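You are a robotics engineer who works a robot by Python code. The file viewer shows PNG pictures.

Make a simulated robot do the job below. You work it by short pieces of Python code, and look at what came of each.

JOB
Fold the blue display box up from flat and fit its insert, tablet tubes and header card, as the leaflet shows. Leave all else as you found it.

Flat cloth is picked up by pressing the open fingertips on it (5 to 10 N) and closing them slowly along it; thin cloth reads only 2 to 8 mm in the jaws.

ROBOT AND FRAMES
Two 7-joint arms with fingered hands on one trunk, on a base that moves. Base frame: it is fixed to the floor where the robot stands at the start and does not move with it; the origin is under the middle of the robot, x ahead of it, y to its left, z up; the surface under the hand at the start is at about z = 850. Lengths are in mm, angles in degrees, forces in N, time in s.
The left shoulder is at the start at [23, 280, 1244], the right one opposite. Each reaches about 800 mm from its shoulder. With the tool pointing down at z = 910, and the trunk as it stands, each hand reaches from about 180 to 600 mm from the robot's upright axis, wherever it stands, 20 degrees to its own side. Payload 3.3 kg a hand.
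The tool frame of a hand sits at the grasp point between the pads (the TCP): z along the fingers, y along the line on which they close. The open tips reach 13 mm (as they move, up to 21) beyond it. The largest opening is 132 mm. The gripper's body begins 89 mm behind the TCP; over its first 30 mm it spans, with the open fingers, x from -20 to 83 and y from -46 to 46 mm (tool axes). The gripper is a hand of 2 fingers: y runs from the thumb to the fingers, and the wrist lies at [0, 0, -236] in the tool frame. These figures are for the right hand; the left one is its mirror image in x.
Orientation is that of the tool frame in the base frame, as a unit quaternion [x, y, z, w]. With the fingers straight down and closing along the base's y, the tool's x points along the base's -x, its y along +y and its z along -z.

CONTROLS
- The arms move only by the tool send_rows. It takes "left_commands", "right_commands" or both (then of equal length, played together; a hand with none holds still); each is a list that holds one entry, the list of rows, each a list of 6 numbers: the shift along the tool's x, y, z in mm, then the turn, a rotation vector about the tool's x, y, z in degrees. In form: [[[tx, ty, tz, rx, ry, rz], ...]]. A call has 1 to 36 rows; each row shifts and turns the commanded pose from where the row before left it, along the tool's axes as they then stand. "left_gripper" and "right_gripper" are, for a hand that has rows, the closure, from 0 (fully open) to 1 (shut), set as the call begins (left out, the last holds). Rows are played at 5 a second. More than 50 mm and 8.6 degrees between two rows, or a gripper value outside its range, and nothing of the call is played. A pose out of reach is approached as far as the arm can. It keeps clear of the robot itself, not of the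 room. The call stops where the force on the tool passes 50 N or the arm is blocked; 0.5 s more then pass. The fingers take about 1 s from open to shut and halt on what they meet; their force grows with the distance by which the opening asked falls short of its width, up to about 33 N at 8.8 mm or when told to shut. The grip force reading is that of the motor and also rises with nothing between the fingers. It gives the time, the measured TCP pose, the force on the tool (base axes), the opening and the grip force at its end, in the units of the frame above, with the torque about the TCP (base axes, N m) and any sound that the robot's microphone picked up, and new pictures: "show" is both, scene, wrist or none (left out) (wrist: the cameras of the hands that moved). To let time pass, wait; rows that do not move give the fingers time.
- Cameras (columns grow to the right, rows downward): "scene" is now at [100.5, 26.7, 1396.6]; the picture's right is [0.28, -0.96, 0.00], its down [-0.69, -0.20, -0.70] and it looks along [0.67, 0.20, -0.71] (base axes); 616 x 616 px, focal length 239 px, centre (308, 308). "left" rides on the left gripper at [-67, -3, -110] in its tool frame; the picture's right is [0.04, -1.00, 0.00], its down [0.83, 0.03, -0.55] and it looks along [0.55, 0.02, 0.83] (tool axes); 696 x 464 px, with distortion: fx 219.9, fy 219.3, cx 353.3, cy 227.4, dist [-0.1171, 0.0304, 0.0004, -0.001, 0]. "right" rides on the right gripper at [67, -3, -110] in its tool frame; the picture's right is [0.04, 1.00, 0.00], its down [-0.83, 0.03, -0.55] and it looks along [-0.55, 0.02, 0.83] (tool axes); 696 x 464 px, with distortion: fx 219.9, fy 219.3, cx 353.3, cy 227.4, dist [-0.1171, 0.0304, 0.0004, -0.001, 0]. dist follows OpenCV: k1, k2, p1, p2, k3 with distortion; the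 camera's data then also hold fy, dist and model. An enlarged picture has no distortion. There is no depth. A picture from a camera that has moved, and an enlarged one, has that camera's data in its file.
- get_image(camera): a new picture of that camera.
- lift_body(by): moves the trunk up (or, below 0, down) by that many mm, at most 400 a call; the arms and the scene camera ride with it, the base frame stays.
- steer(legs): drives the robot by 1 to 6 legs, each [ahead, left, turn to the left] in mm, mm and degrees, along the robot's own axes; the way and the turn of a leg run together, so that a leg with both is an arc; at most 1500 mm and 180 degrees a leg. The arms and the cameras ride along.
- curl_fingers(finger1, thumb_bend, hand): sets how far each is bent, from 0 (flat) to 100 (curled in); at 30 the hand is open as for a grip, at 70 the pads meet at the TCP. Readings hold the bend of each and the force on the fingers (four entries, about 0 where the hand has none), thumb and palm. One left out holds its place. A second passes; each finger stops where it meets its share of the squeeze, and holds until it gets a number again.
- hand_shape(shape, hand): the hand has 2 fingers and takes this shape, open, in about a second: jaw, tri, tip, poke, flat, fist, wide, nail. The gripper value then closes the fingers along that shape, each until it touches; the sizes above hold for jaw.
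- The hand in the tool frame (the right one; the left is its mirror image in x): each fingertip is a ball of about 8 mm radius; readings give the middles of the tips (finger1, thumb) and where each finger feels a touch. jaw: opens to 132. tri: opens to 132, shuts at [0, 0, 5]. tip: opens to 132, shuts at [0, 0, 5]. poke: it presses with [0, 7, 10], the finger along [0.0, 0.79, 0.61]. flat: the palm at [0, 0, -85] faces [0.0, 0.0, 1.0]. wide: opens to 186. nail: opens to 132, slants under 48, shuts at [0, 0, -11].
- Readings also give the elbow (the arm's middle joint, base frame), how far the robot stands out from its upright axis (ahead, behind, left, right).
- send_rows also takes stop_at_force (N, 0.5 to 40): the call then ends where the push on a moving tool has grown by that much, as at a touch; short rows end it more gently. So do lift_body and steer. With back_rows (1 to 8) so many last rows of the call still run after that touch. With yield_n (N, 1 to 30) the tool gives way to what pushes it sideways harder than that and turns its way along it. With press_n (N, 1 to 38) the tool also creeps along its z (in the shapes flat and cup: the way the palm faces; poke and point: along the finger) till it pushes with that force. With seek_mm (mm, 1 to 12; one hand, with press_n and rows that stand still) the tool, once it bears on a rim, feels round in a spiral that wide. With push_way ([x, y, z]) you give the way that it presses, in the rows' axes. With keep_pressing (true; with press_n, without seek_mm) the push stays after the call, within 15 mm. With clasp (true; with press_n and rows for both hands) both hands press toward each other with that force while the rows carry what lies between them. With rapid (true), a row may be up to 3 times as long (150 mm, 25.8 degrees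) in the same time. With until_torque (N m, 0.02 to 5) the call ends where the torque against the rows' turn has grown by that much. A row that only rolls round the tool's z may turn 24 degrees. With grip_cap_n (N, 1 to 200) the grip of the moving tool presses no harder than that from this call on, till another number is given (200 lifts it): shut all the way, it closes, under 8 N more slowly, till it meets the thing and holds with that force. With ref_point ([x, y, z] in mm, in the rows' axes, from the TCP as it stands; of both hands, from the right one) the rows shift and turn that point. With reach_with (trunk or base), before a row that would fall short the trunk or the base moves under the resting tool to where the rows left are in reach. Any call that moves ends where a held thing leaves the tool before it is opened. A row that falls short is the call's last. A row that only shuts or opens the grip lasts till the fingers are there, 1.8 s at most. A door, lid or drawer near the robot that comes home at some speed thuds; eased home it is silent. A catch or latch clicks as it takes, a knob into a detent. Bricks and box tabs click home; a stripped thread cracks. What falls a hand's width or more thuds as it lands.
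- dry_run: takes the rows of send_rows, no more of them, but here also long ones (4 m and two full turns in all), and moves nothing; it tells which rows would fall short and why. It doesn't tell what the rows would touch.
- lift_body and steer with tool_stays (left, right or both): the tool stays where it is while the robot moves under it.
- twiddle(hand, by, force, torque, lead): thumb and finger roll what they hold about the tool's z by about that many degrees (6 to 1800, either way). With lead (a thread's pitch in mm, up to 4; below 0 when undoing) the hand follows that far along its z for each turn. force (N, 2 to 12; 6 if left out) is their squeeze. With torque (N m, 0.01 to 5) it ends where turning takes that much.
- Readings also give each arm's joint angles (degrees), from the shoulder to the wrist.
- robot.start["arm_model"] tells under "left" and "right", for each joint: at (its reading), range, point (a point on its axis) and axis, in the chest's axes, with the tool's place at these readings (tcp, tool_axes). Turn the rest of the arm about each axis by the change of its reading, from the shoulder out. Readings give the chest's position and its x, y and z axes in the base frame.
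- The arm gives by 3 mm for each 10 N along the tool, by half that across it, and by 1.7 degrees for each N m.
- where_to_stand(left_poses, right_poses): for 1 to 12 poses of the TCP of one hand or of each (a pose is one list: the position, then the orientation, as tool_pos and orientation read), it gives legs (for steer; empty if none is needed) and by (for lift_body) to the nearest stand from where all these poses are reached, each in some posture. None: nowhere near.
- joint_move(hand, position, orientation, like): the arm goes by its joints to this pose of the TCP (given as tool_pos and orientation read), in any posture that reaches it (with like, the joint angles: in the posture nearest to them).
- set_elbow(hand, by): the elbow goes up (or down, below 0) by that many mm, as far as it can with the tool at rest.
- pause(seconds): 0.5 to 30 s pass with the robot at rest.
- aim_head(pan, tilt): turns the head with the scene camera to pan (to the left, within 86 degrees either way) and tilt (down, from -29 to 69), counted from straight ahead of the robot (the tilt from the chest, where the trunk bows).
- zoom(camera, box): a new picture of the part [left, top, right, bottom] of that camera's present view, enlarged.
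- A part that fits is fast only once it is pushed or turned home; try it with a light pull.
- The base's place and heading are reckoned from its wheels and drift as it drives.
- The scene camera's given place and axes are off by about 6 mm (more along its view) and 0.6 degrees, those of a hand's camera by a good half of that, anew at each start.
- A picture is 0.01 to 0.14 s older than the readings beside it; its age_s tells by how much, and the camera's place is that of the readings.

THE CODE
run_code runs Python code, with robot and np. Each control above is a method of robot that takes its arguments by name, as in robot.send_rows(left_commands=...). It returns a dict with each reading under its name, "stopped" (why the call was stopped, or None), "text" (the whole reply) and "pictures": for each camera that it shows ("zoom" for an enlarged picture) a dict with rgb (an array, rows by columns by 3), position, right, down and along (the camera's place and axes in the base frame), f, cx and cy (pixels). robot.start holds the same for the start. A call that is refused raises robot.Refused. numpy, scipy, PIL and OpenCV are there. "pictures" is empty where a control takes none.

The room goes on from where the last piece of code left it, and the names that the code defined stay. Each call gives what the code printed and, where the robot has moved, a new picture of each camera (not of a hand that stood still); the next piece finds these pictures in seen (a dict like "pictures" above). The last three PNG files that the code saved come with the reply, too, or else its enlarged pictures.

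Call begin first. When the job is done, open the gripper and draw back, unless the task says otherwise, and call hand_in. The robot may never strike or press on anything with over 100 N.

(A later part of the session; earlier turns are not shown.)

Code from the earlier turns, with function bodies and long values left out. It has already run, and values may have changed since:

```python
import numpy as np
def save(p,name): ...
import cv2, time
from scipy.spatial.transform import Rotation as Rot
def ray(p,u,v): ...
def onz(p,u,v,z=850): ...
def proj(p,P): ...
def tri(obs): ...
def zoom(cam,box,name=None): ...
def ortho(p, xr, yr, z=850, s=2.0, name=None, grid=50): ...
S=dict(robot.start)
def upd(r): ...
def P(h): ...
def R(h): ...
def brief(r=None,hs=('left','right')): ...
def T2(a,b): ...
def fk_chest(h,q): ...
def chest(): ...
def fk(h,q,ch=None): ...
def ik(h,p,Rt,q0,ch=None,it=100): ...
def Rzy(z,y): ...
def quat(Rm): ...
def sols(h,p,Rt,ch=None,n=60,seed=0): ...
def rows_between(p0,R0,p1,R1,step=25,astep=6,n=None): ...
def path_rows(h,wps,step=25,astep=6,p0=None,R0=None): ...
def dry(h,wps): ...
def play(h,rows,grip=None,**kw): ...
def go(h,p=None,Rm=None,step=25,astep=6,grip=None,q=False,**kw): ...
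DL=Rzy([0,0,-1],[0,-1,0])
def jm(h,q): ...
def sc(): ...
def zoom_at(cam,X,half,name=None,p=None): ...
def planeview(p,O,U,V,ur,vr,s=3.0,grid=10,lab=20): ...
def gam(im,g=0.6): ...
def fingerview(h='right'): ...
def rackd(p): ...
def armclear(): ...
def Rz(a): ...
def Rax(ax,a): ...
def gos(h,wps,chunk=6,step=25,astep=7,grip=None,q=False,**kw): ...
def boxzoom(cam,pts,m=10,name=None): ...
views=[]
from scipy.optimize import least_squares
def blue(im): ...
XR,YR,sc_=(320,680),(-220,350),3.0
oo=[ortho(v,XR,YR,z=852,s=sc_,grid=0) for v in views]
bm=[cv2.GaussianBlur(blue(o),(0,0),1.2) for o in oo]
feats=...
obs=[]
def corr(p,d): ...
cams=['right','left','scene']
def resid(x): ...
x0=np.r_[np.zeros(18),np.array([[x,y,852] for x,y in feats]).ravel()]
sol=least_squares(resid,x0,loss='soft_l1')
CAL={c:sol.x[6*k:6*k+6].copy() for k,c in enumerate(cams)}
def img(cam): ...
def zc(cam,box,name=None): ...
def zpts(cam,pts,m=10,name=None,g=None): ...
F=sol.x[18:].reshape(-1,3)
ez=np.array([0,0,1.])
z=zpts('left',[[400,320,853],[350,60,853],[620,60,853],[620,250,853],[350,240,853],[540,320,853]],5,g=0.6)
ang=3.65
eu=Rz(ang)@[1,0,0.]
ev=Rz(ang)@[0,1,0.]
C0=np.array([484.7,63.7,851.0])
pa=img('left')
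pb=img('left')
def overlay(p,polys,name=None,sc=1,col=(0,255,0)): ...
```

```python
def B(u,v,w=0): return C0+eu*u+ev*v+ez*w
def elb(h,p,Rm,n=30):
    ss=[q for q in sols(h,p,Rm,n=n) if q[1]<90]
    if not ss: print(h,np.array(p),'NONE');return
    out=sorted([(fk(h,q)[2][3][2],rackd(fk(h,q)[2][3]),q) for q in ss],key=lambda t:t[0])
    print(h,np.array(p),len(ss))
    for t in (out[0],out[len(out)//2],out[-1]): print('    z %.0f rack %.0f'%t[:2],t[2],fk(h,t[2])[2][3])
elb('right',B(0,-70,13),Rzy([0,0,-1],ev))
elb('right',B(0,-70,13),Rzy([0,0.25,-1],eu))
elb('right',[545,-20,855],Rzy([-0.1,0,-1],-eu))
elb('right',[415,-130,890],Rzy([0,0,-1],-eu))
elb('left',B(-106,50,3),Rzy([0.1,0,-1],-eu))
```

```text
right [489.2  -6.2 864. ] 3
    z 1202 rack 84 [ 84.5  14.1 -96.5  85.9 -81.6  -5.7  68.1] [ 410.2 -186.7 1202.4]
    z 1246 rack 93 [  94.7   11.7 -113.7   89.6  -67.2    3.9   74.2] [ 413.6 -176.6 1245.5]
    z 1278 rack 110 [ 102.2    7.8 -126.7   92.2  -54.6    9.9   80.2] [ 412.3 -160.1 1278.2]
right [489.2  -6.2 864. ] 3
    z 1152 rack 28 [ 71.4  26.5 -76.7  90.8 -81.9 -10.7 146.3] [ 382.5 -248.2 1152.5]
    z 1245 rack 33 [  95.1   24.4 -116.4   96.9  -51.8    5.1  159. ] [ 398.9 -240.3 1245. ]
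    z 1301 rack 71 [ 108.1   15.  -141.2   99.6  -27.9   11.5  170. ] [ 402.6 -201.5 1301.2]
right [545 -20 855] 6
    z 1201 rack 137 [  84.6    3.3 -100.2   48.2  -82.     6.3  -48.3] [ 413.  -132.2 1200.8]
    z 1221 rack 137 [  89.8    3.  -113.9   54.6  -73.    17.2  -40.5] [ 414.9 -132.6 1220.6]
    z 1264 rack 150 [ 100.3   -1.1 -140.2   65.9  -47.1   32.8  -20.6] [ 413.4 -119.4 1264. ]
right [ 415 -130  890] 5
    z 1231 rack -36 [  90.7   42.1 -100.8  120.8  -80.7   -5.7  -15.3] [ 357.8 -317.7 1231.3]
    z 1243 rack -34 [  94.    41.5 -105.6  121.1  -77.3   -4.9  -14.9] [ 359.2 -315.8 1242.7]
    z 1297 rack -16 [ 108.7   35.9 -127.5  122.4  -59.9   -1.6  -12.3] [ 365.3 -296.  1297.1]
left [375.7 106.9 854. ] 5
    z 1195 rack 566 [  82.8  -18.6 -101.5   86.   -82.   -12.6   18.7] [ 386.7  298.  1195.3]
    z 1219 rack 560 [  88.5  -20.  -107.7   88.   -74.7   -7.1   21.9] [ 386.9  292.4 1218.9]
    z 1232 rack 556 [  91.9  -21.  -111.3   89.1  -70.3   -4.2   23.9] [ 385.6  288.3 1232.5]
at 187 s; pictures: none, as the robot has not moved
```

```python
gos('left',[([380,300,1080],Rz(-86)@DL)],q=True)
Rh=Rzy([0,0,-1],ev)
gos('right',[(B(0,-45,150),Rh)],grip=0.8,chunk=3)
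gos('right',[(B(0,-45,35),Rh)],chunk=2)
```

```text
> right joints allow a turn about the tool's z of: [90.0, -270.0]
right t 190.8 p [489.9  19.6 999.4] z [-0.0, -0.0, -1.0] y [-0.06, 1.0, 0.0] F [0.1, 0.6, 0.1] w 27.5 gf 0.0 ff [0.0, 0.0, 0.0, 0.0, 0.0, 0.1]
   elbow [387.2, -153.1, 1369.6] rack 121 q [119.8, 7.8, -117.6, 97.2, -63.3, 25.4, 85.3]
  > right joints allow a turn about the tool's z of: [100.0, -260.0]
right t 193.1 p [487.3  20.  886.2] z [0.0, 0.0, -1.0] y [-0.06, 1.0, 0.0] F [0.5, 0.3, -0.4] w 27.5 gf 0.1 ff [0.0, 0.0, 0.1, 0.0, 0.0, 0.1]
   elbow [410.5, -142.3, 1295.9] rack 128 q [105.5, 5.1, -124.5, 93.8, -56.0, 12.2, 84.3]
at 193 s; pictures: scene, right, left
```

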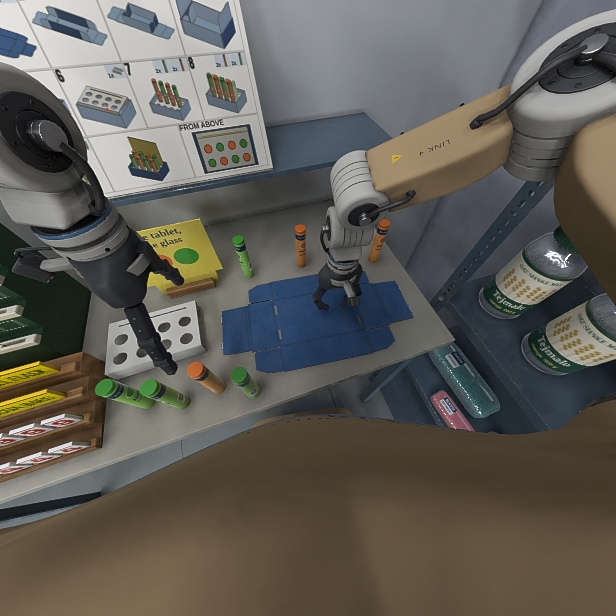

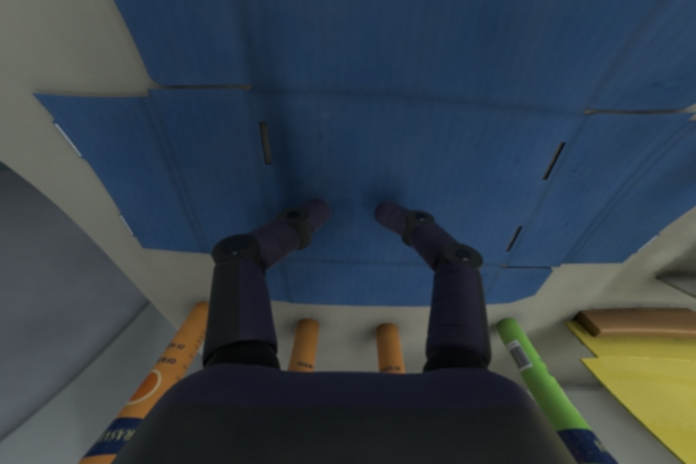

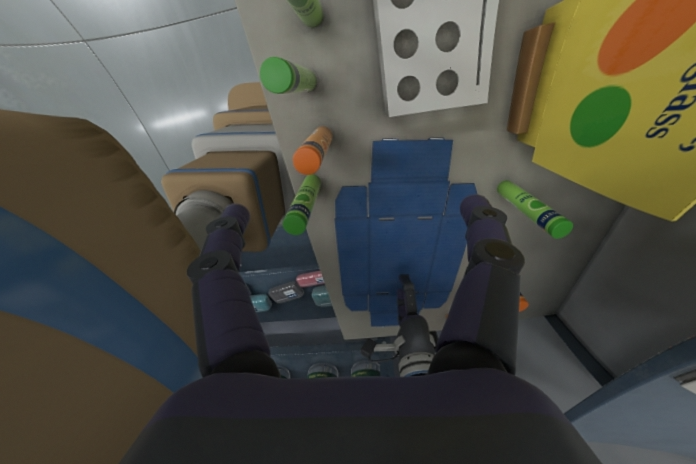

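```python
r=play('right',[[0,0,2,0,0,0]]*15,stop_at_force=2);brief(r,['right'])
r=play('right',[[0]*6]*6,press_n=7,keep_pressing=True);brief(r,['right']);print(r['text'])
```

```text
STOPPED: stopped in row 12 (right hand): the force on the tool changed by as much as was asked; the commanded pose now lies on the row's line, as far along as the tool got
  > right_touch: [-, [1.4, -23.8, 14.5]]
  > right joints allow a turn about the tool's z of: [100.0, -260.0]
right t 195.9 p [488.7  19.3 867.2] z [0.0, 0.0, -1.0] y [-0.06, 1.0, -0.0] F [0.0, 0.3, 1.7] w 27.4 gf 0.1 ff [0.3, 0.0, 0.0, 0.1, 0.7, 0.0]
  > left_mean force: [-0.09, -0.03, -0.03]
  > right_mean force: [-0.51, -0.07, 6.31]
  > right_still pressing with: 7
  > right_touch: [[-0.1, 20.0, 14.0], [-0.2, -23.9, 14.3]]
  > right joints allow a turn about the tool's z of: [100.0, -260.0]
right t 197.2 p [488.7  19.8 867.4] z [0.0, 0.0, -1.0] y [-0.06, 1.0, -0.0] F [-1.0, 1.0, 5.9] w 25.7 gf 0.0 ff [3.8, 0.0, 0.1, 0.1, 2.6, 0.1]
t: 197.2
left_tool_pos: [380.9, 300.3, 1079.8]
left_orientation: [0.73, -0.683, -0.001, 0.003]
left_force: [-1.3, -0.7, 0.0]
left_mean force: [-0.09, -0.03, -0.03]
left_wrist_torque: [-0.01, 0.05, 0.01]
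left_grip_width: 131.9
left_finger_force: 0.1
left_shape: jaw
left_bend: [30.0, 30.0]
left_finger forces: [0.0, 0.1, 0.0, 0.0, 0.1, 0.0]
left_fingertips: [[0.3, 74.3, 5.5], [-0.5, -75.9, 4.7]]
left_joint angles: [140.3, 20.8, -111.7, 127.9, -58.6, 34.5, 21.7]
left_elbow: [313.9, 498.9, 1443.7]
right_tool_pos: [488.7, 19.8, 867.4]
right_orientation: [-0.032, 0.999, 0.0, 0.001]
right_force: [-1.0, 1.0, 5.9]
right_mean force: [-0.51, -0.07, 6.31]
right_still pressing with: 7
right_wrist_torque: [0.02, 0.03, -0.04]
right_grip_width: 25.7
right_finger_force: 0.0
right_shape: jaw
right_bend: [62.0, 62.0]
right_finger forces: [3.8, 0.0, 0.1, 0.1, 2.6, 0.1]
right_fingertips: [[0.7, 21.3, 4.9], [-0.5, -22.4, 4.9]]
right_touch: [[-0.1, 20.0, 14.0], [-0.2, -23.9, 14.3]]
right_joint angles: [102.6, 4.3, -125.6, 91.5, -55.0, 10.6, 83.2]
right_elbow: [414.4, -138.7, 1281.5]
right joints allow a turn about the tool's z of: [100.0, -260.0]
trunk travel left (down, up): [-520.0, 241.0]
robot x, y, heading: [98.7, 140.4, 0.2]
stands out: [424.0, 305.0, 427.0, 347.0]
chest position: [107.0, 140.3, 1238.4]
chest axes: [[0.9998, -0.0001, -0.0188], [0.0001, 1.0, -0.0006], [0.0188, 0.0006, 0.9998]]
head pan, tilt: [-8.1, 58.0]
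at 197 s; pictures: scene, right
```

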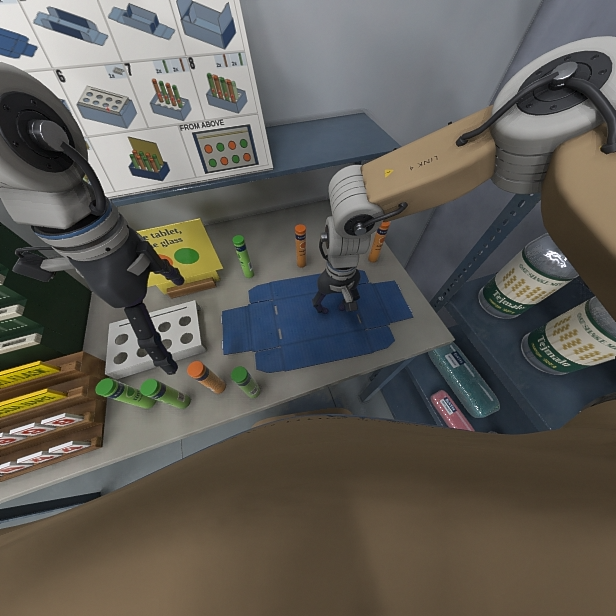

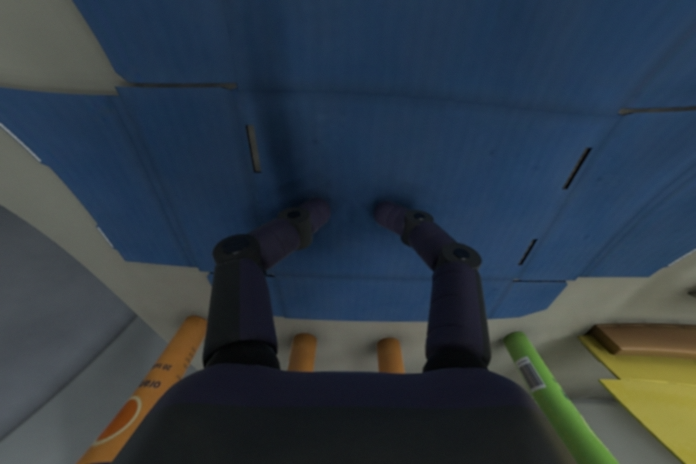

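```python
ps=img('scene')
tb={'g1':[(pa,348,262),(pb,320,235),(ps,240,374)],'o4':[(pa,318,221),(pb,319,168.5),(ps,197,370)],'g2':[(pa,261,191),(pb,273,94),(ps,151,388)],'g3':[(pa,214,139),(ps,105,387)],
'g4':[(pa,604,82),(pb,611,177),(ps,239,240)],'o1':[(pa,637,184),(pb,576.5,270),(ps,300,229)],'o2':[(pa,645,230),(pb,556,308)],'o3':[(pa,641,278),(pb,530.5,344),(ps,384,223)]}
TUBE={}
for k,o in tb.items():
    X,e=tri(o);TUBE[k]=X;print(k,X,e)
upd(robot.hand_shape(shape='nail',hand='left'))
RLf=Rzy(-ez+0.1*eu,-eu)
def tcp_for(X,Rm,loc): return np.array(X)-Rm@np.array(loc,float)
FT=[0,27.5,-11]
gos('left',[([400,150,1060],RLf)],grip=0.7)
gos('left',[(tcp_for(B(-146,35,90),RLf,FT),RLf)],step=15)
zoom_at('scene',P('left')+[0,30,80],110,'z1.png')
```

```text
g1 [314.9 228.8 982.5] [1.5, 1.7, 0.4]
o4 [334.4 303.1 979.5] [1.2, 2.0, 0.9]
g2 [314.8 376.3 978.4] [1.3, 1.9, 0.7]
g3 [326.3 448.4 981.5] [1.5, 1.5]
g4 [644.5 231.7 982.9] [0.6, 1.5, 1.9]
o1 [661.2  81.3 982. ] [0.9, 1.7, 0.9]
o2 [662.8 -13.4 981.8] [0.8, 0.8]
o3 [ 649.7 -133.   982.7] [1.0, 1.1, 0.4]
  > right_still pressing with: 7
  > right_touch: [[1.4, 20.7, 14.8], [1.4, -24.1, 13.6]]
  > left joints allow a turn about the tool's z of: [210.0, -150.0]
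left t 200.7 p [ 400.8  150.6 1060. ] z [0.1, 0.01, -1.0] y [-0.99, -0.06, -0.1] F [0.2, 0.5, -0.3] w 39.7 gf 0.0 ff [0.0, 0.0, 0.0, 0.1, 0.0, 0.0]
   elbow [333.9, 349.6, 1435.8] rack 130 q [135.4, -8.7, -107.0, 104.9, -57.3, 31.4, 30.2]
  > left hand out of reach, approached as far as the arm can: row 5 (row 5: the arm would meet the robot's body; short by 6.0 mm and 0.0 degrees)
  > right_still pressing with: 7
  > right_touch: [[-0.8, 21.5, 13.9], [-0.2, -24.0, 14.1]]
  > left joints allow a turn about the tool's z of: [0.0, -140.0]
left t 202.7 p [ 384.4  121.9 1001.5] z [0.1, 0.01, -1.0] y [-0.99, -0.07, -0.1] F [0.3, -0.1, -0.2] w 39.8 gf 0.0 ff [0.1, 0.1, 0.0, 0.0, 0.0, 0.0]
   elbow [371.5, 318.1, 1356.3] rack 130 q [117.7, -14.9, -98.9, 100.9, -72.6, 17.2, 30.7]
at 203 s; pictures: scene, left, z1.png
```

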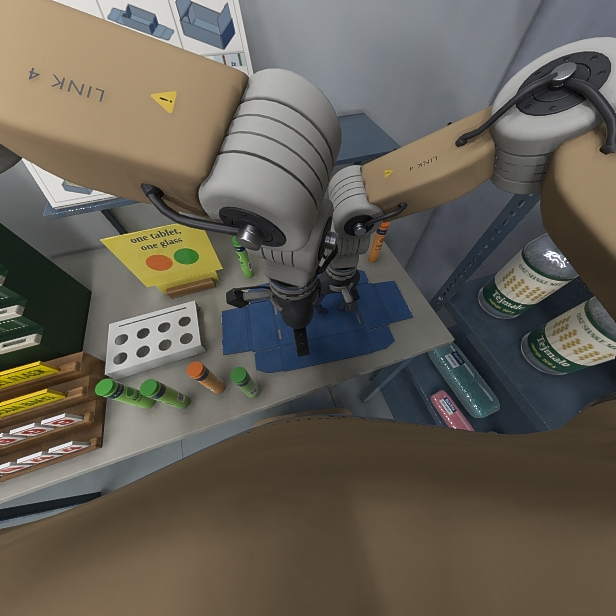

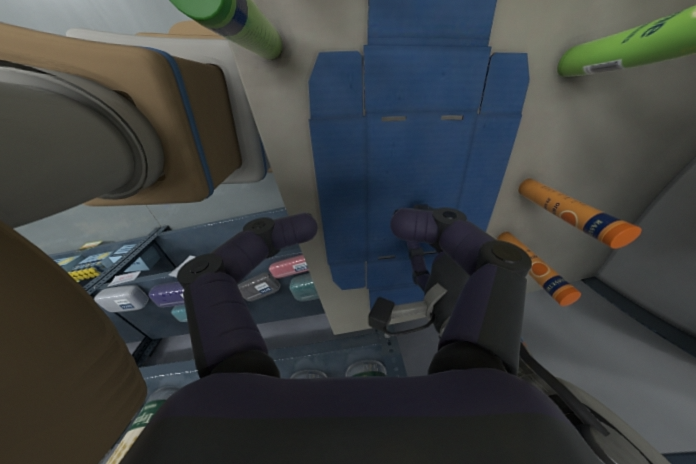

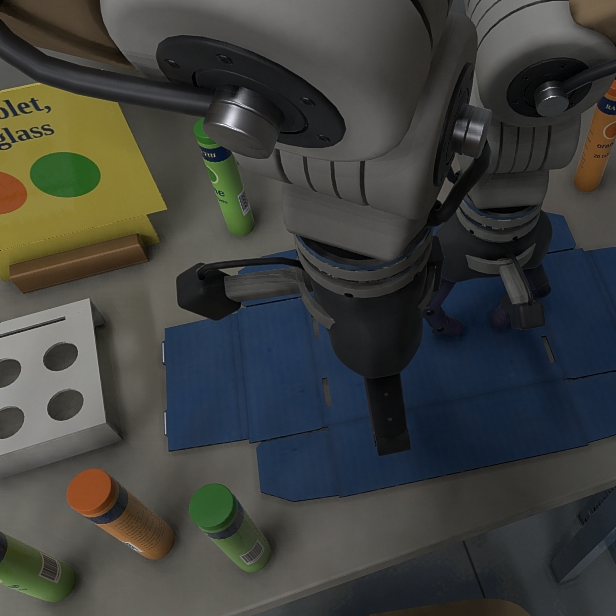

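```python
for tilt in (0.1,0.05):
  Rm=Rzy(-ez+tilt*eu,-eu)
  for v in (35,60):
    print(tilt,v)
    dry('left',[([400,125,940],Rm),(tcp_for(B(-146,v,30),Rm,FT),Rm),(tcp_for(B(-146,v,8),Rm,FT),Rm)])
```

```text
0.1 35
left hand would fall short: row 2, 3 (row 2: the arm would meet the robot's body; short by 82.0 mm and 0.0 degrees; the last pose is in reach with the trunk moved by -250.0 mm; with reach_with the robot looks for a place from which the rows are in reach)
left fingertips at the last pose, as now bent (base frame): [[337.0, 91.0, 858.0], [393.0, 94.0, 864.0]]
0.1 60
left hand would fall short: row 2, 3 (row 2: the arm would meet the robot's body; short by 38.0 mm and 0.0 degrees; the last pose is in reach with the trunk moved by -200.0 mm; with reach_with the robot looks for a place from which the rows are in reach)
left fingertips at the last pose, as now bent (base frame): [[335.0, 116.0, 858.0], [391.0, 119.0, 864.0]]
0.05 35
left hand would fall short: row 2, 3 (row 2: the arm would meet the robot's body; short by 74.0 mm and 0.0 degrees; the last pose is in reach with the trunk moved by -250.0 mm; with reach_with the robot looks for a place from which the rows are in reach)
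left fingertips at the last pose, as now bent (base frame): [[337.0, 91.0, 858.0], [393.0, 94.0, 861.0]]
0.05 60
left hand would fall short: row 2, 3 (row 2: the arm would meet the robot's body; short by 19.0 mm and 0.0 degrees; the last pose is in reach with the trunk moved by -50.0 mm; with reach_with the robot looks for a place from which the rows are in reach)
left fingertips at the last pose, as now bent (base frame): [[335.0, 116.0, 858.0], [391.0, 119.0, 861.0]]
at 203 s; pictures: scene
```

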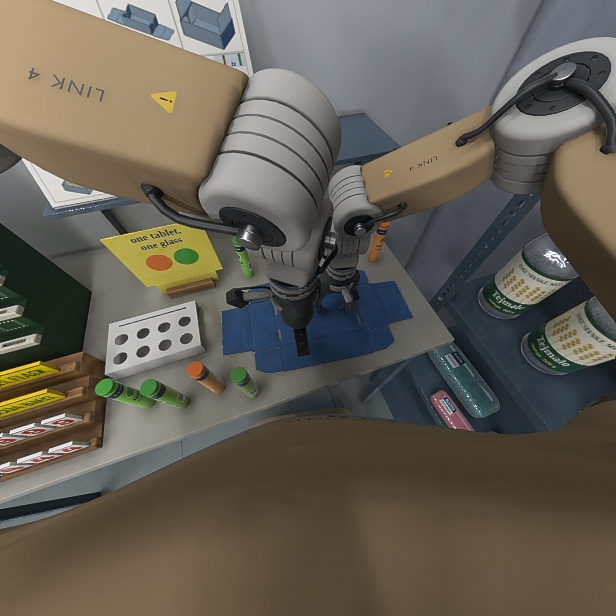

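```python
go('right',P('right')+[0,0,25],q=True)
go('left',[430,170,1040],q=True)
r=upd(robot.steer(legs=[[-45,0,0]]));brief(r);print(S['robot x, y, heading'])
gos('right',[(B(0,-50,35),Rh)],chunk=2)
for tilt in (0.1,):
  Rm=Rzy(-ez+tilt*eu,-eu)
  for v in (35,50,70):
    print(tilt,v)
    dry('left',[([385,140,940],Rm),(tcp_for(B(-146,v,30),Rm,FT),Rm),(tcp_for(B(-146,v,8),Rm,FT),Rm),(tcp_for(B(-100,v,50),Rm,FT),Rm),(tcp_for(B(-40,v+20,50),Rm,FT),Rm)])
```

```text
left t 206.7 p [ 385.4  171.2 1039. ] z [0.1, 0.01, -0.99] y [-0.99, -0.07, -0.1] F [0.0, 0.0, 0.0] w 39.8 gf 0.0 ff [0.1, 0.1, 0.0, 0.0, 0.0, 0.0]
right t 206.7 p [444.1  19.  890.9] z [-0.0, 0.0, -1.0] y [-0.06, 1.0, 0.0] F [0.7, 0.4, 0.9] w 26.0 gf 0.0 ff [0.0, 0.1, 0.0, 0.0, 0.0, 0.0]
[49.4, 143.2, -0.0]
  > right joints allow a turn about the tool's z of: [110.0, -260.0]
right t 207.5 p [485.9  15.9 886.3] z [-0.0, 0.0, -1.0] y [-0.06, 1.0, 0.0] F [-0.3, -0.5, -0.5] w 26.0 gf 0.1 ff [0.1, 0.1, 0.1, 0.1, 0.0, 0.0]
   elbow [366.2, -128.9, 1284.9] rack 148 q [103.6, 2.5, -126.4, 79.8, -56.4, 18.4, 74.9]
0.1 35
left hand would fall short: row 2, 3, 4, 5 (row 2: the arm would meet the robot's body; short by 63.0 mm and 0.0 degrees; the last pose is in reach with the trunk moved by -400.0 mm; with reach_with the robot looks for a place from which the rows are in reach)
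left fingertips at the last pose, as now bent (base frame): [[442.0, 116.0, 902.0], [497.0, 120.0, 908.0]]
0.1 50
left hand would fall short: row 2, 3, 4 (row 2: the arm would meet the robot's body; short by 39.0 mm and 0.0 degrees; another posture of the arm reaches the last pose; with reach_with the robot looks for a place from which the rows are in reach)
left fingertips at the last pose, as now bent (base frame): [[441.0, 131.0, 902.0], [496.0, 135.0, 908.0]]
0.1 70
every row is in reach
left fingertips at the last pose, as now bent (base frame): [[439.0, 151.0, 902.0], [495.0, 155.0, 908.0]]
at 207 s; pictures: scene, right, left
```

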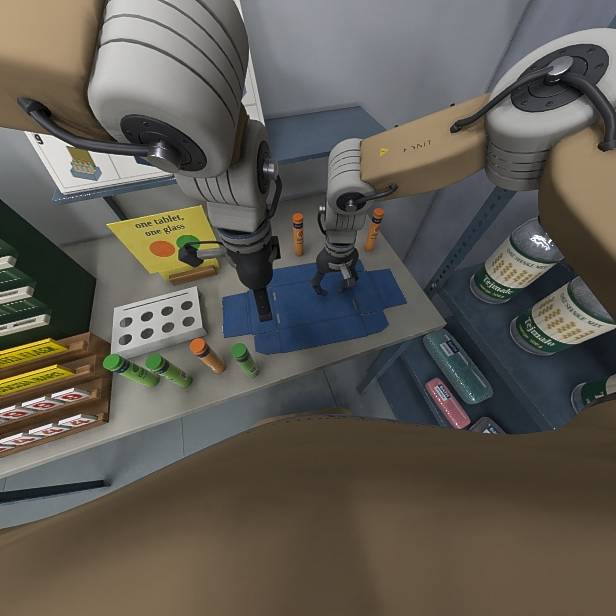

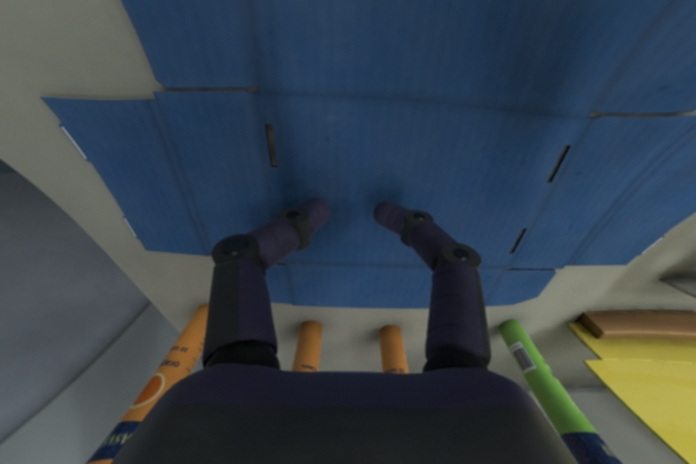

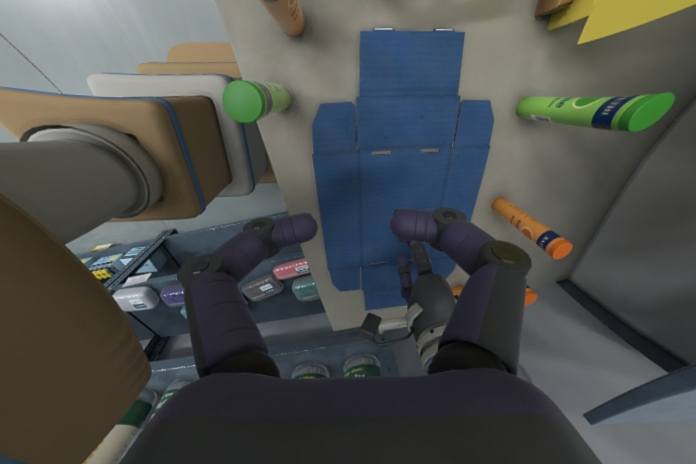

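```python
Rh2=Rzy([0,0,-1],-ev)
gos('right',[(B(5,-60,45),Rzy([0,0,-1],-eu)),(B(10,-60,35),Rh2)],chunk=9,astep=8)
for tilt in (0.1,):
  Rm=Rzy(-ez+tilt*eu,-eu)
  for v in (30,45):
    print(tilt,v)
    dry('left',[([385,140,940],Rm),(tcp_for(B(-146,v,30),Rm,FT),Rm),(tcp_for(B(-146,v,8),Rm,FT),Rm),(tcp_for(B(-120,v,35),Rm,FT),Rm),(tcp_for(B(-100,80,50),Rm,FT),Rm),(tcp_for(B(-40,85,50),Rm,FT),Rm)])
z=zpts('scene',[B(-140,-250),B(140,-250),B(-140,250),B(140,250)],5,g=0.6)
save(planeview(z,B(0,0,2),-ev,-eu,(-260,260),(-145,145),s=3),'z1.png')
```

```text
> right joints allow a turn about the tool's z of: [290.0, -70.0]
right t 213.5 p [500.4   3.5 885.1] z [0.0, 0.0, -1.0] y [0.07, -1.0, 0.0] F [-0.2, 0.5, -1.3] w 26.0 gf 0.0 ff [0.1, 0.0, 0.0, 0.0, 0.0, 0.0]
   elbow [370.2, -132.4, 1287.0] rack 144 q [102.2, 3.0, -127.4, 75.7, -56.4, 19.3, -109.0]
0.1 30
left hand would fall short: row 2, 3, 4 (row 2: the arm would meet the robot's body; short by 66.0 mm and 0.0 degrees; another posture of the arm reaches the last pose; with reach_with the robot looks for a place from which the rows are in reach)
left fingertips at the last pose, as now bent (base frame): [[440.0, 146.0, 902.0], [495.0, 149.0, 908.0]]
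0.1 45
left hand would fall short: row 2, 3, 4 (row 2: the arm would meet the robot's body; short by 39.0 mm and 0.0 degrees; another posture of the arm reaches the last pose; with reach_with the robot looks for a place from which the rows are in reach)
left fingertips at the last pose, as now bent (base frame): [[440.0, 146.0, 902.0], [495.0, 149.0, 908.0]]
at 213 s; pictures: scene, right, z1.png
```

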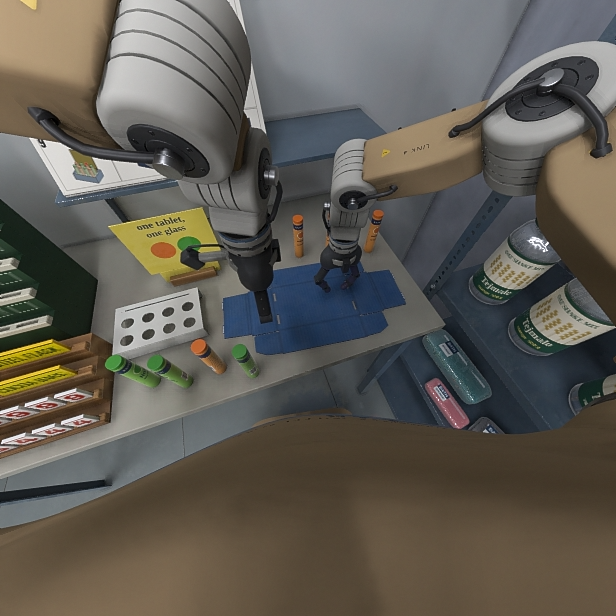

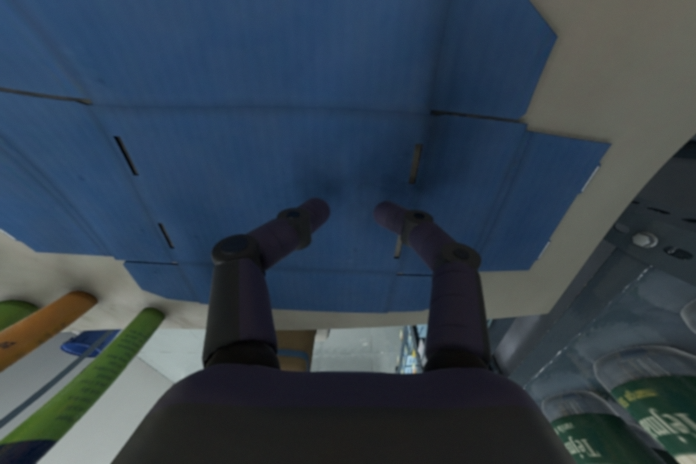

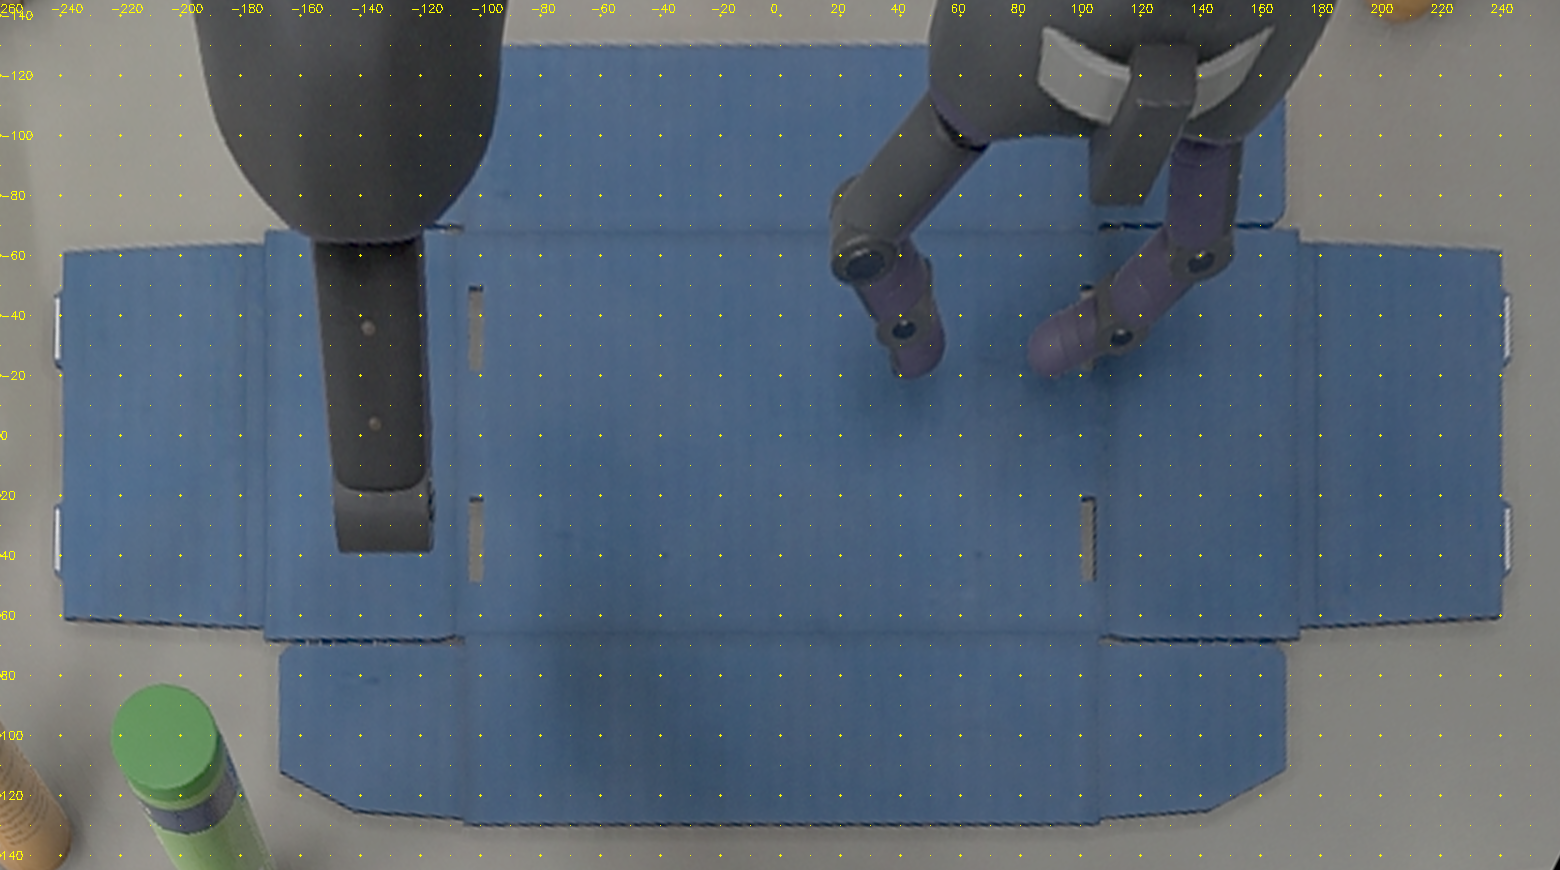

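```python
go('right',B(10,-55,24),q=True)
r=play('right',[[0,0,2,0,0,0]]*10,stop_at_force=2)
r=play('right',[[0]*6]*5,press_n=8,keep_pressing=True);brief(r,['right'])
RLf=Rz(-8)@Rzy(-ez+0.1*eu,-eu)
gos('left',[([385,140,1020],RLf),(tcp_for(B(-144,72,150),RLf,FT),RLf)],step=15)
gos('left',[(tcp_for(B(-144,72,110),RLf,FT),RLf)],step=15)
zoom_at('scene',P('left')+[0,50,20],70,'z1.png')
```

```text
> left_mean force: [0.1, 0.05, -0.04]
  > right_mean force: [0.27, -0.85, 6.85]
  > right_still pressing with: 8
  > right_touch: [[-1.2, 20.4, 14.2], [-0.4, -23.9, 14.3]]
  > right joints allow a turn about the tool's z of: [300.0, -70.0]
right t 217.0 p [496.8  10.5 866.5] z [0.0, 0.0, -1.0] y [0.06, -1.0, 0.0] F [0.1, -1.2, 9.3] w 27.2 gf 0.1 ff [6.6, 0.1, 0.0, 0.0, 2.5, 0.1]
  > right_still pressing with: 8
  > right_touch: [[-1.2, 21.0, 15.1], [-0.8, -24.1, 15.2]]
  > left joints allow a turn about the tool's z of: [10.0, -160.0]
left t 218.7 p [364.2 122.4 995.2] z [0.1, -0.01, -0.99] y [-0.99, 0.08, -0.1] F [-0.6, -0.4, 0.4] w 39.8 gf 0.1 ff [0.0, 0.1, 0.0, 0.0, 0.1, 0.1]
   elbow [326.8, 324.8, 1361.0] rack 149 q [117.9, -14.1, -104.8, 97.8, -66.9, 17.2, 18.5]
  > right_still pressing with: 8
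  > right_touch: [[-1.0, 19.7, 14.2], [-0.3, -24.1, 14.3]]
  > left joints allow a turn about the tool's z of: [0.0, -160.0]
left t 219.7 p [365.5 124.1 952. ] z [0.1, -0.01, -0.99] y [-0.99, 0.08, -0.1] F [0.0, 0.0, -0.6] w 39.8 gf 0.2 ff [0.0, 0.0, 0.0, 0.0, 0.0, 0.0]
   elbow [335.5, 315.5, 1335.7] rack 149 q [112.1, -15.5, -109.2, 97.0, -64.6, 11.6, 18.4]
at 220 s; pictures: scene, right, left, z1.png
```

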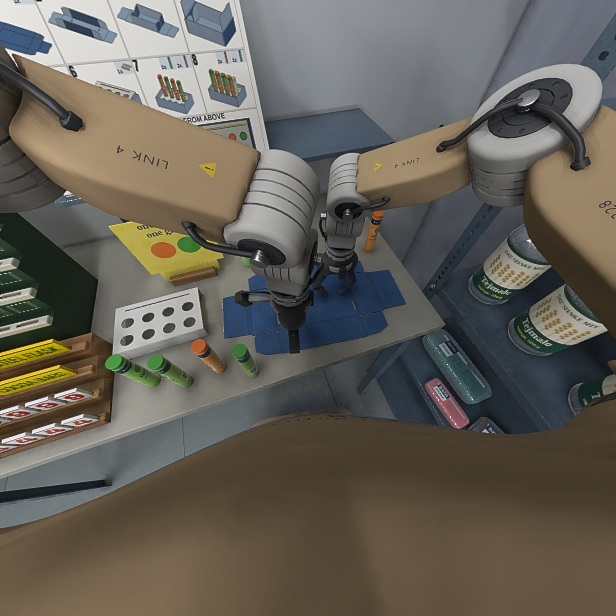

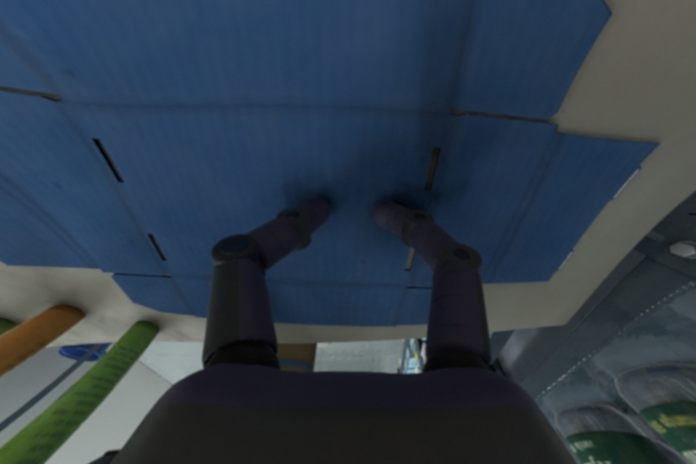

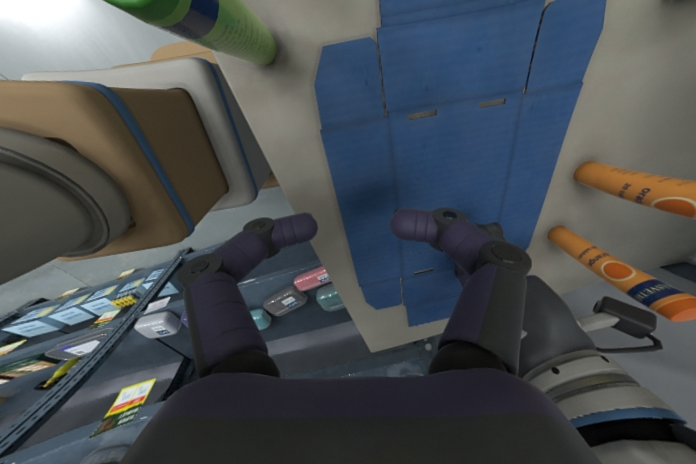

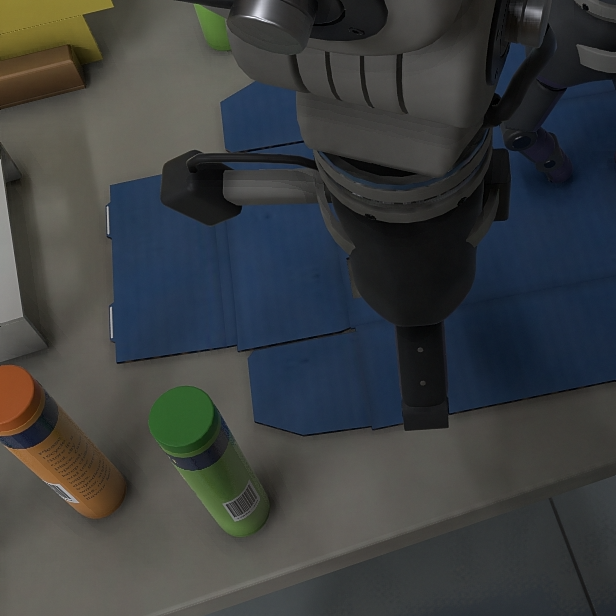

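```python
gos('left',[(tcp_for(B(-144,72,22),RLf,FT),RLf)],step=15)
r=go('left',tcp_for(B(-144,72,2),RLf,FT),RLf,step=1.5,stop_at_force=1.5)
print(r['text'][:900])
z=zc('left',[200,150,470,330]);save(gam(z['rgb']),'z1.png')
```

```text
> right_still pressing with: 8
  > right_touch: [[-0.7, 20.0, 14.2], [-0.8, -23.8, 13.9]]
  > left joints allow a turn about the tool's z of: [0.0, -170.0]
left t 221.4 p [365.  126.3 865.1] z [0.1, -0.01, -0.99] y [-0.99, 0.08, -0.1] F [-0.5, -0.1, 0.9] w 39.8 gf 0.1 ff [0.0, 0.0, 0.0, 0.0, 0.0, 0.0]
   elbow [348.9, 312.0, 1254.7] rack 152 q [93.6, -17.2, -114.0, 88.1, -66.4, -2.3, 11.1]
STOPPED: stopped in row 13 (left hand): the force on the tool changed by as much as was asked; the commanded pose now lies on the row's line, as far along as the tool got
  > left_touch: [[-0.1, 26.7, -2.6], -]
  > right_still pressing with: 8
  > right_touch: [[-0.8, 20.1, 14.0], [-0.7, -23.5, 14.5]]
  > left joints allow a turn about the tool's z of: [0.0, -170.0]
left t 224.4 p [365.6 124.1 849.5] z [0.1, -0.01, -0.99] y [-0.99, 0.08, -0.1] F [-0.2, 1.6, 2.9] w 39.7 gf 0.0 ff [1.6, 0.0, 0.1, 0.0, 0.1, 0.0]
   elbow [346.9, 310.1, 1234.6] q [88.1, -17.0, -113.1, 84.3, -68.3, -6.2, 7.4]
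t: 224.4
left_tool_pos: [365.6, 124.1, 849.5]
left_orientation: [-0.679, 0.733, -0.037, 0.034]
left_force: [-0.2, 1.6, 2.9]
left_wrist_torque: [-0.01, 0.06, -0.01]
left_grip_width: 39.7
left_finger_force: 0.0
left_shape: nail
left_bend: [62.0, 46.0]
left_finger forces: [1.6, 0.0, 0.1, 0.0, 0.1, 0.0]
left_fingertips: [[0.4, 28.1, -10.9], [0.0, -28.1, -11.2]]
left_touch: [[-0.1, 26.7, -2.6], -]
left_joint angles: [88.1, -17.0, -113.1, 84.3, -68.3, -6.2, 7.4]
left_elbow: [346.9, 310.1, 1234.6]
right_tool_pos: [496.8, 10.7, 866.7]
right_orientation: [0.999, 0.032, 0.002, 0.0]
right_force: [0.5, -0.6, 7.4]
right_still pressing with: 8
right_wrist_torque: [-0.06, -0.04, -0.01]
right_grip_width: 25.9
right_finger_force: 0.0
right_shape: jaw
right_bend: [62.0, 62.0]
right_finger forces: [6.0, 0.0, 0.0, 0.0, 2.3, 0.0]
right_fingertips: [[-0.1, 21.5, 5.0], [-0.2, -22.2, 5.7]]
right_touch: [[-0.8,
at 224 s; pictures: scene, left, z1.png
```

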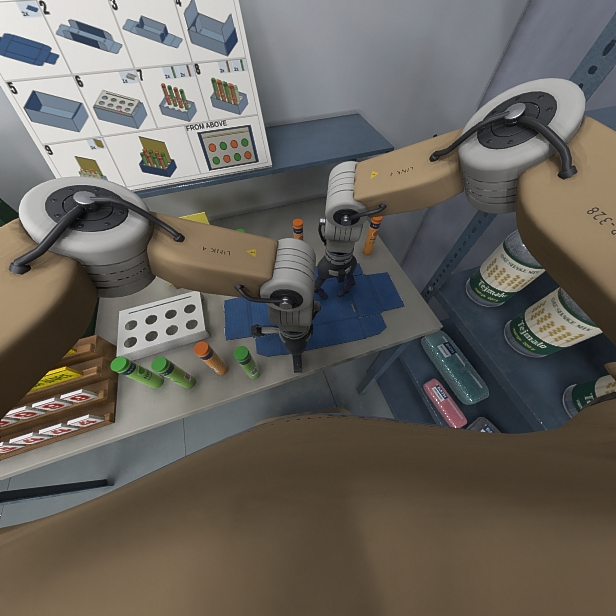

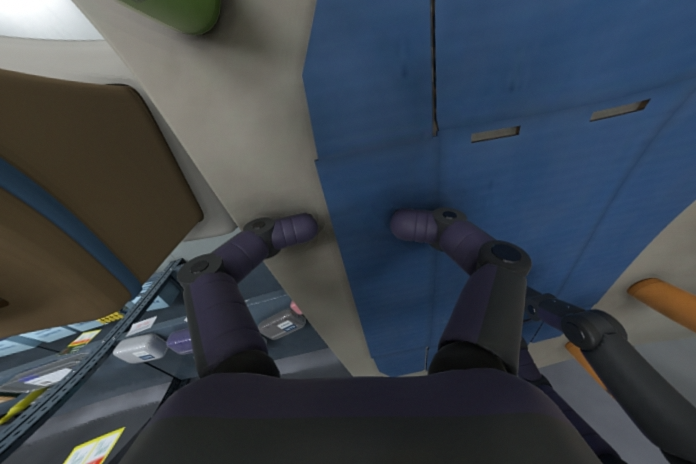

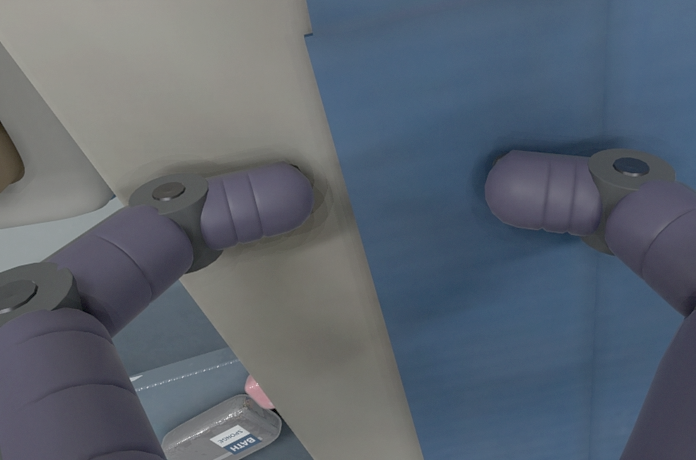

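```python
def touch(h):
    return S.get(h+'_touch')
def upd(r):
    for h in('left','right'):
        if h+'_tool_pos' in r: S[h+'_touch']=None
    for k,v in r.items():
        if k!='pictures': S[k]=v
    return r
def tip(h,i): return P(h)+R(h)@np.array(S[h+'_fingertips'][i])
def L(X): return np.array([(X-C0)@eu,(X-C0)@ev,(X-C0)@ez])
def st(h):
    print(h,'tips',L(tip(h,0)),L(tip(h,1)),'F',np.array([np.dot(S[h+'_force'],e) for e in(eu,ev,ez)]),'ff',S[h+'_finger forces'][0],S[h+'_finger forces'][4],'touch',touch(h))
def rel(h,d,n=1,**kw):
    d=R(h).T@np.array(d,float)/n
    return play(h,[d.tolist()+[0,0,0]]*n,**kw)
for k in range(7):
    r=rel('left',eu*2.5,3,press_n=3);st('left')
    if r['stopped'] or abs(np.dot(S['left_force'],eu))>6.5: print(r['stopped']);break
z=zc('left',[200,150,470,330]);save(gam(z['rgb']),'z1.png')
```

```text
left tips [-143.5   71.9    7.1] [-88.1  64.5  12.9] F [-0.5 -0.1  3.3] ff 3.6 0.0 touch [[-0.1, 25.5, -2.4], None]
left tips [-139.3   71.3    7.9] [-83.9  63.9  13.7] F [-0.3  0.3  2.9] ff 3.2 0.0 touch [[0.0, 25.2, -3.1], None]
left tips [-136.4   71.9    8.4] [-82.2  65.3  13.7] F [-0.7  0.3  1.6] ff 1.8 0.0 touch [[-0.1, 26.5, -3.2], None]
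left tips [-134.1   71.     7. ] [-79.4  63.6  12.8] F [-0.6  0.3  1.6] ff 2.5 0.0 touch [[-0.3, 25.3, -3.4], None]
left tips [-134.1   71.     7.6] [-76.8  62.7  13.2] F [-1.9  0.2  3. ] ff 3.2 0.1 touch [[-1.9, 24.6, -3.9], None]
left tips [-130.2   71.5    8.1] [-75.6  63.8  12.6] F [-4.3  0.8  1.1] ff 3.9 0.0 touch [[-2.1, 24.4, -3.5], None]
left tips [-127.3   73.2    8.2] [-72.7  65.4  12.7] F [-4.1  1.5  3.3] ff 5.4 0.0 touch [[-3.2, 22.9, -3.8], None]
at 232 s; pictures: scene, left, z1.png
```

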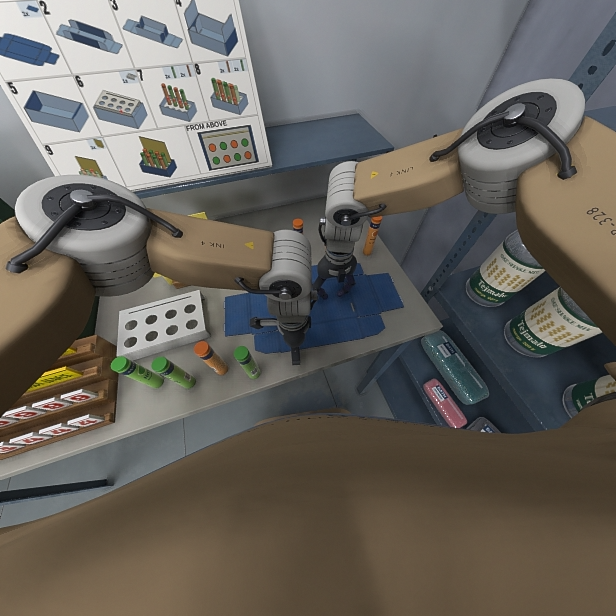

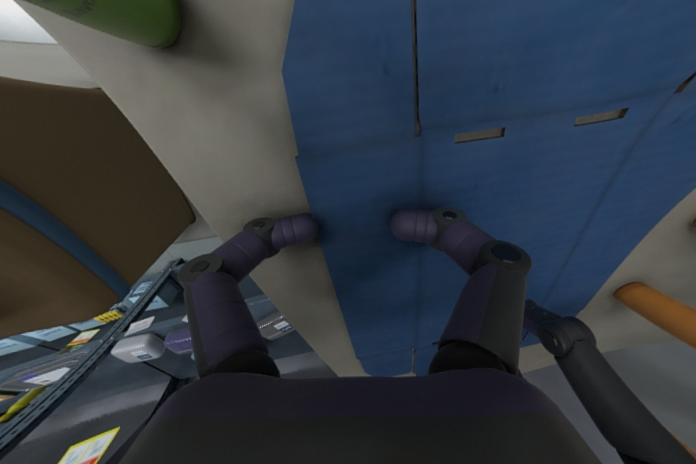

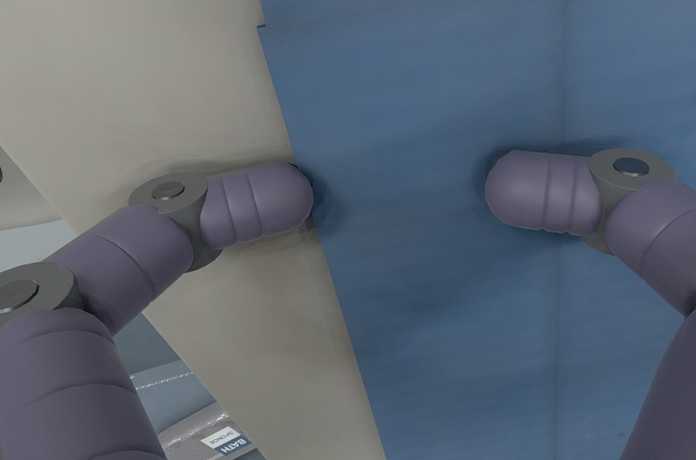

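```python
ims=[]
for k in range(3):
    r=rel('left',eu*0.7+ez*3,3);st('left')
    z=zc('left',[240,170,420,290]);ims.append(cv2.resize(gam(z['rgb']),(522,348)))
save(np.hstack(ims),'z1.png')
```

```text
left tips [-126.    70.5    9.2] [-71.9  62.7  15.6] F [-2.5 -0.1  0.1] ff 2.2 0.0 touch [[-4.4, 23.4, -2.4], None]
left tips [-126.    72.2   13.9] [-71.6  65.   19.3] F [ 0.2 -0.1 -0.3] ff 0.0 0.0 touch None
left tips [-125.3   71.1   16. ] [-70.3  63.6  21.5] F [ 0.6 -0.1  0.3] ff 0.1 0.1 touch None
at 235 s; pictures: scene, left, z1.png
```

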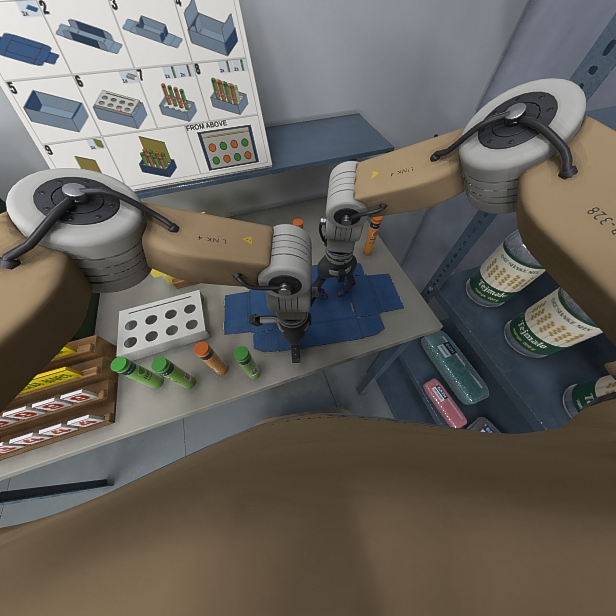

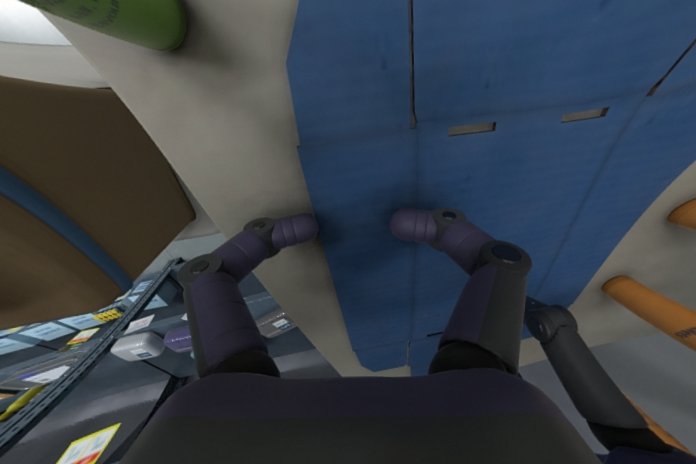

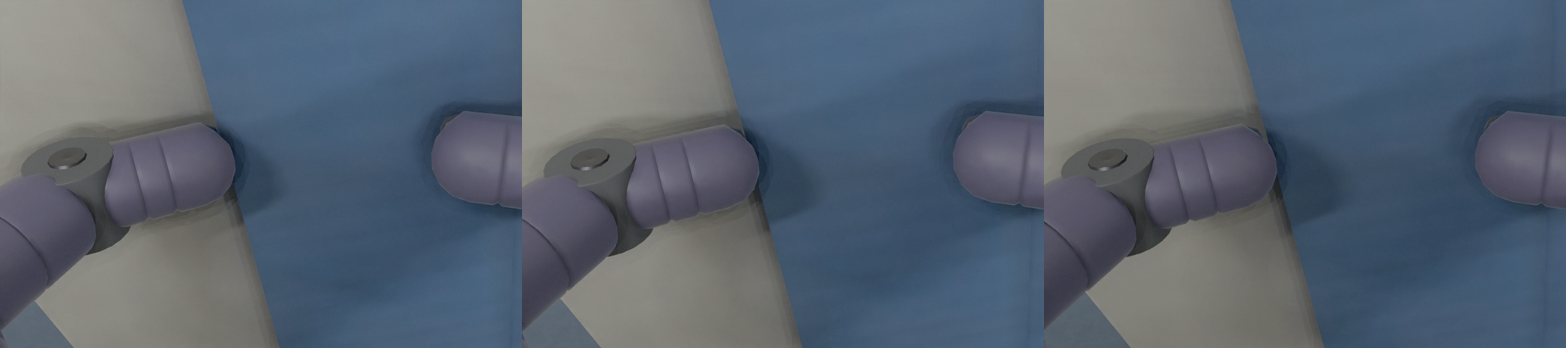

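```python
zl=zc('left',[230,30,530,230]);zl['rgb']=gam(zl['rgb'])
zs=zpts('scene',[B(-140,40),B(-140,180),B(-30,180),B(-30,40)],5,g=0.6)
a=planeview(zl,B(0,0,2),-ev,-eu,(-190,-50),(20,150),s=5)
b=planeview(zs,B(0,0,2),-ev,-eu,(-190,-50),(20,150),s=5)
save(np.hstack([a,b]),'z1.png')
print(zl['position'],zs['position'])
save(zl,'z2.png')
```

```text
[380.  191.6 970.7] [ 136.9  131.3 1405.6]
at 235 s; pictures: z1.png, z2.png
```

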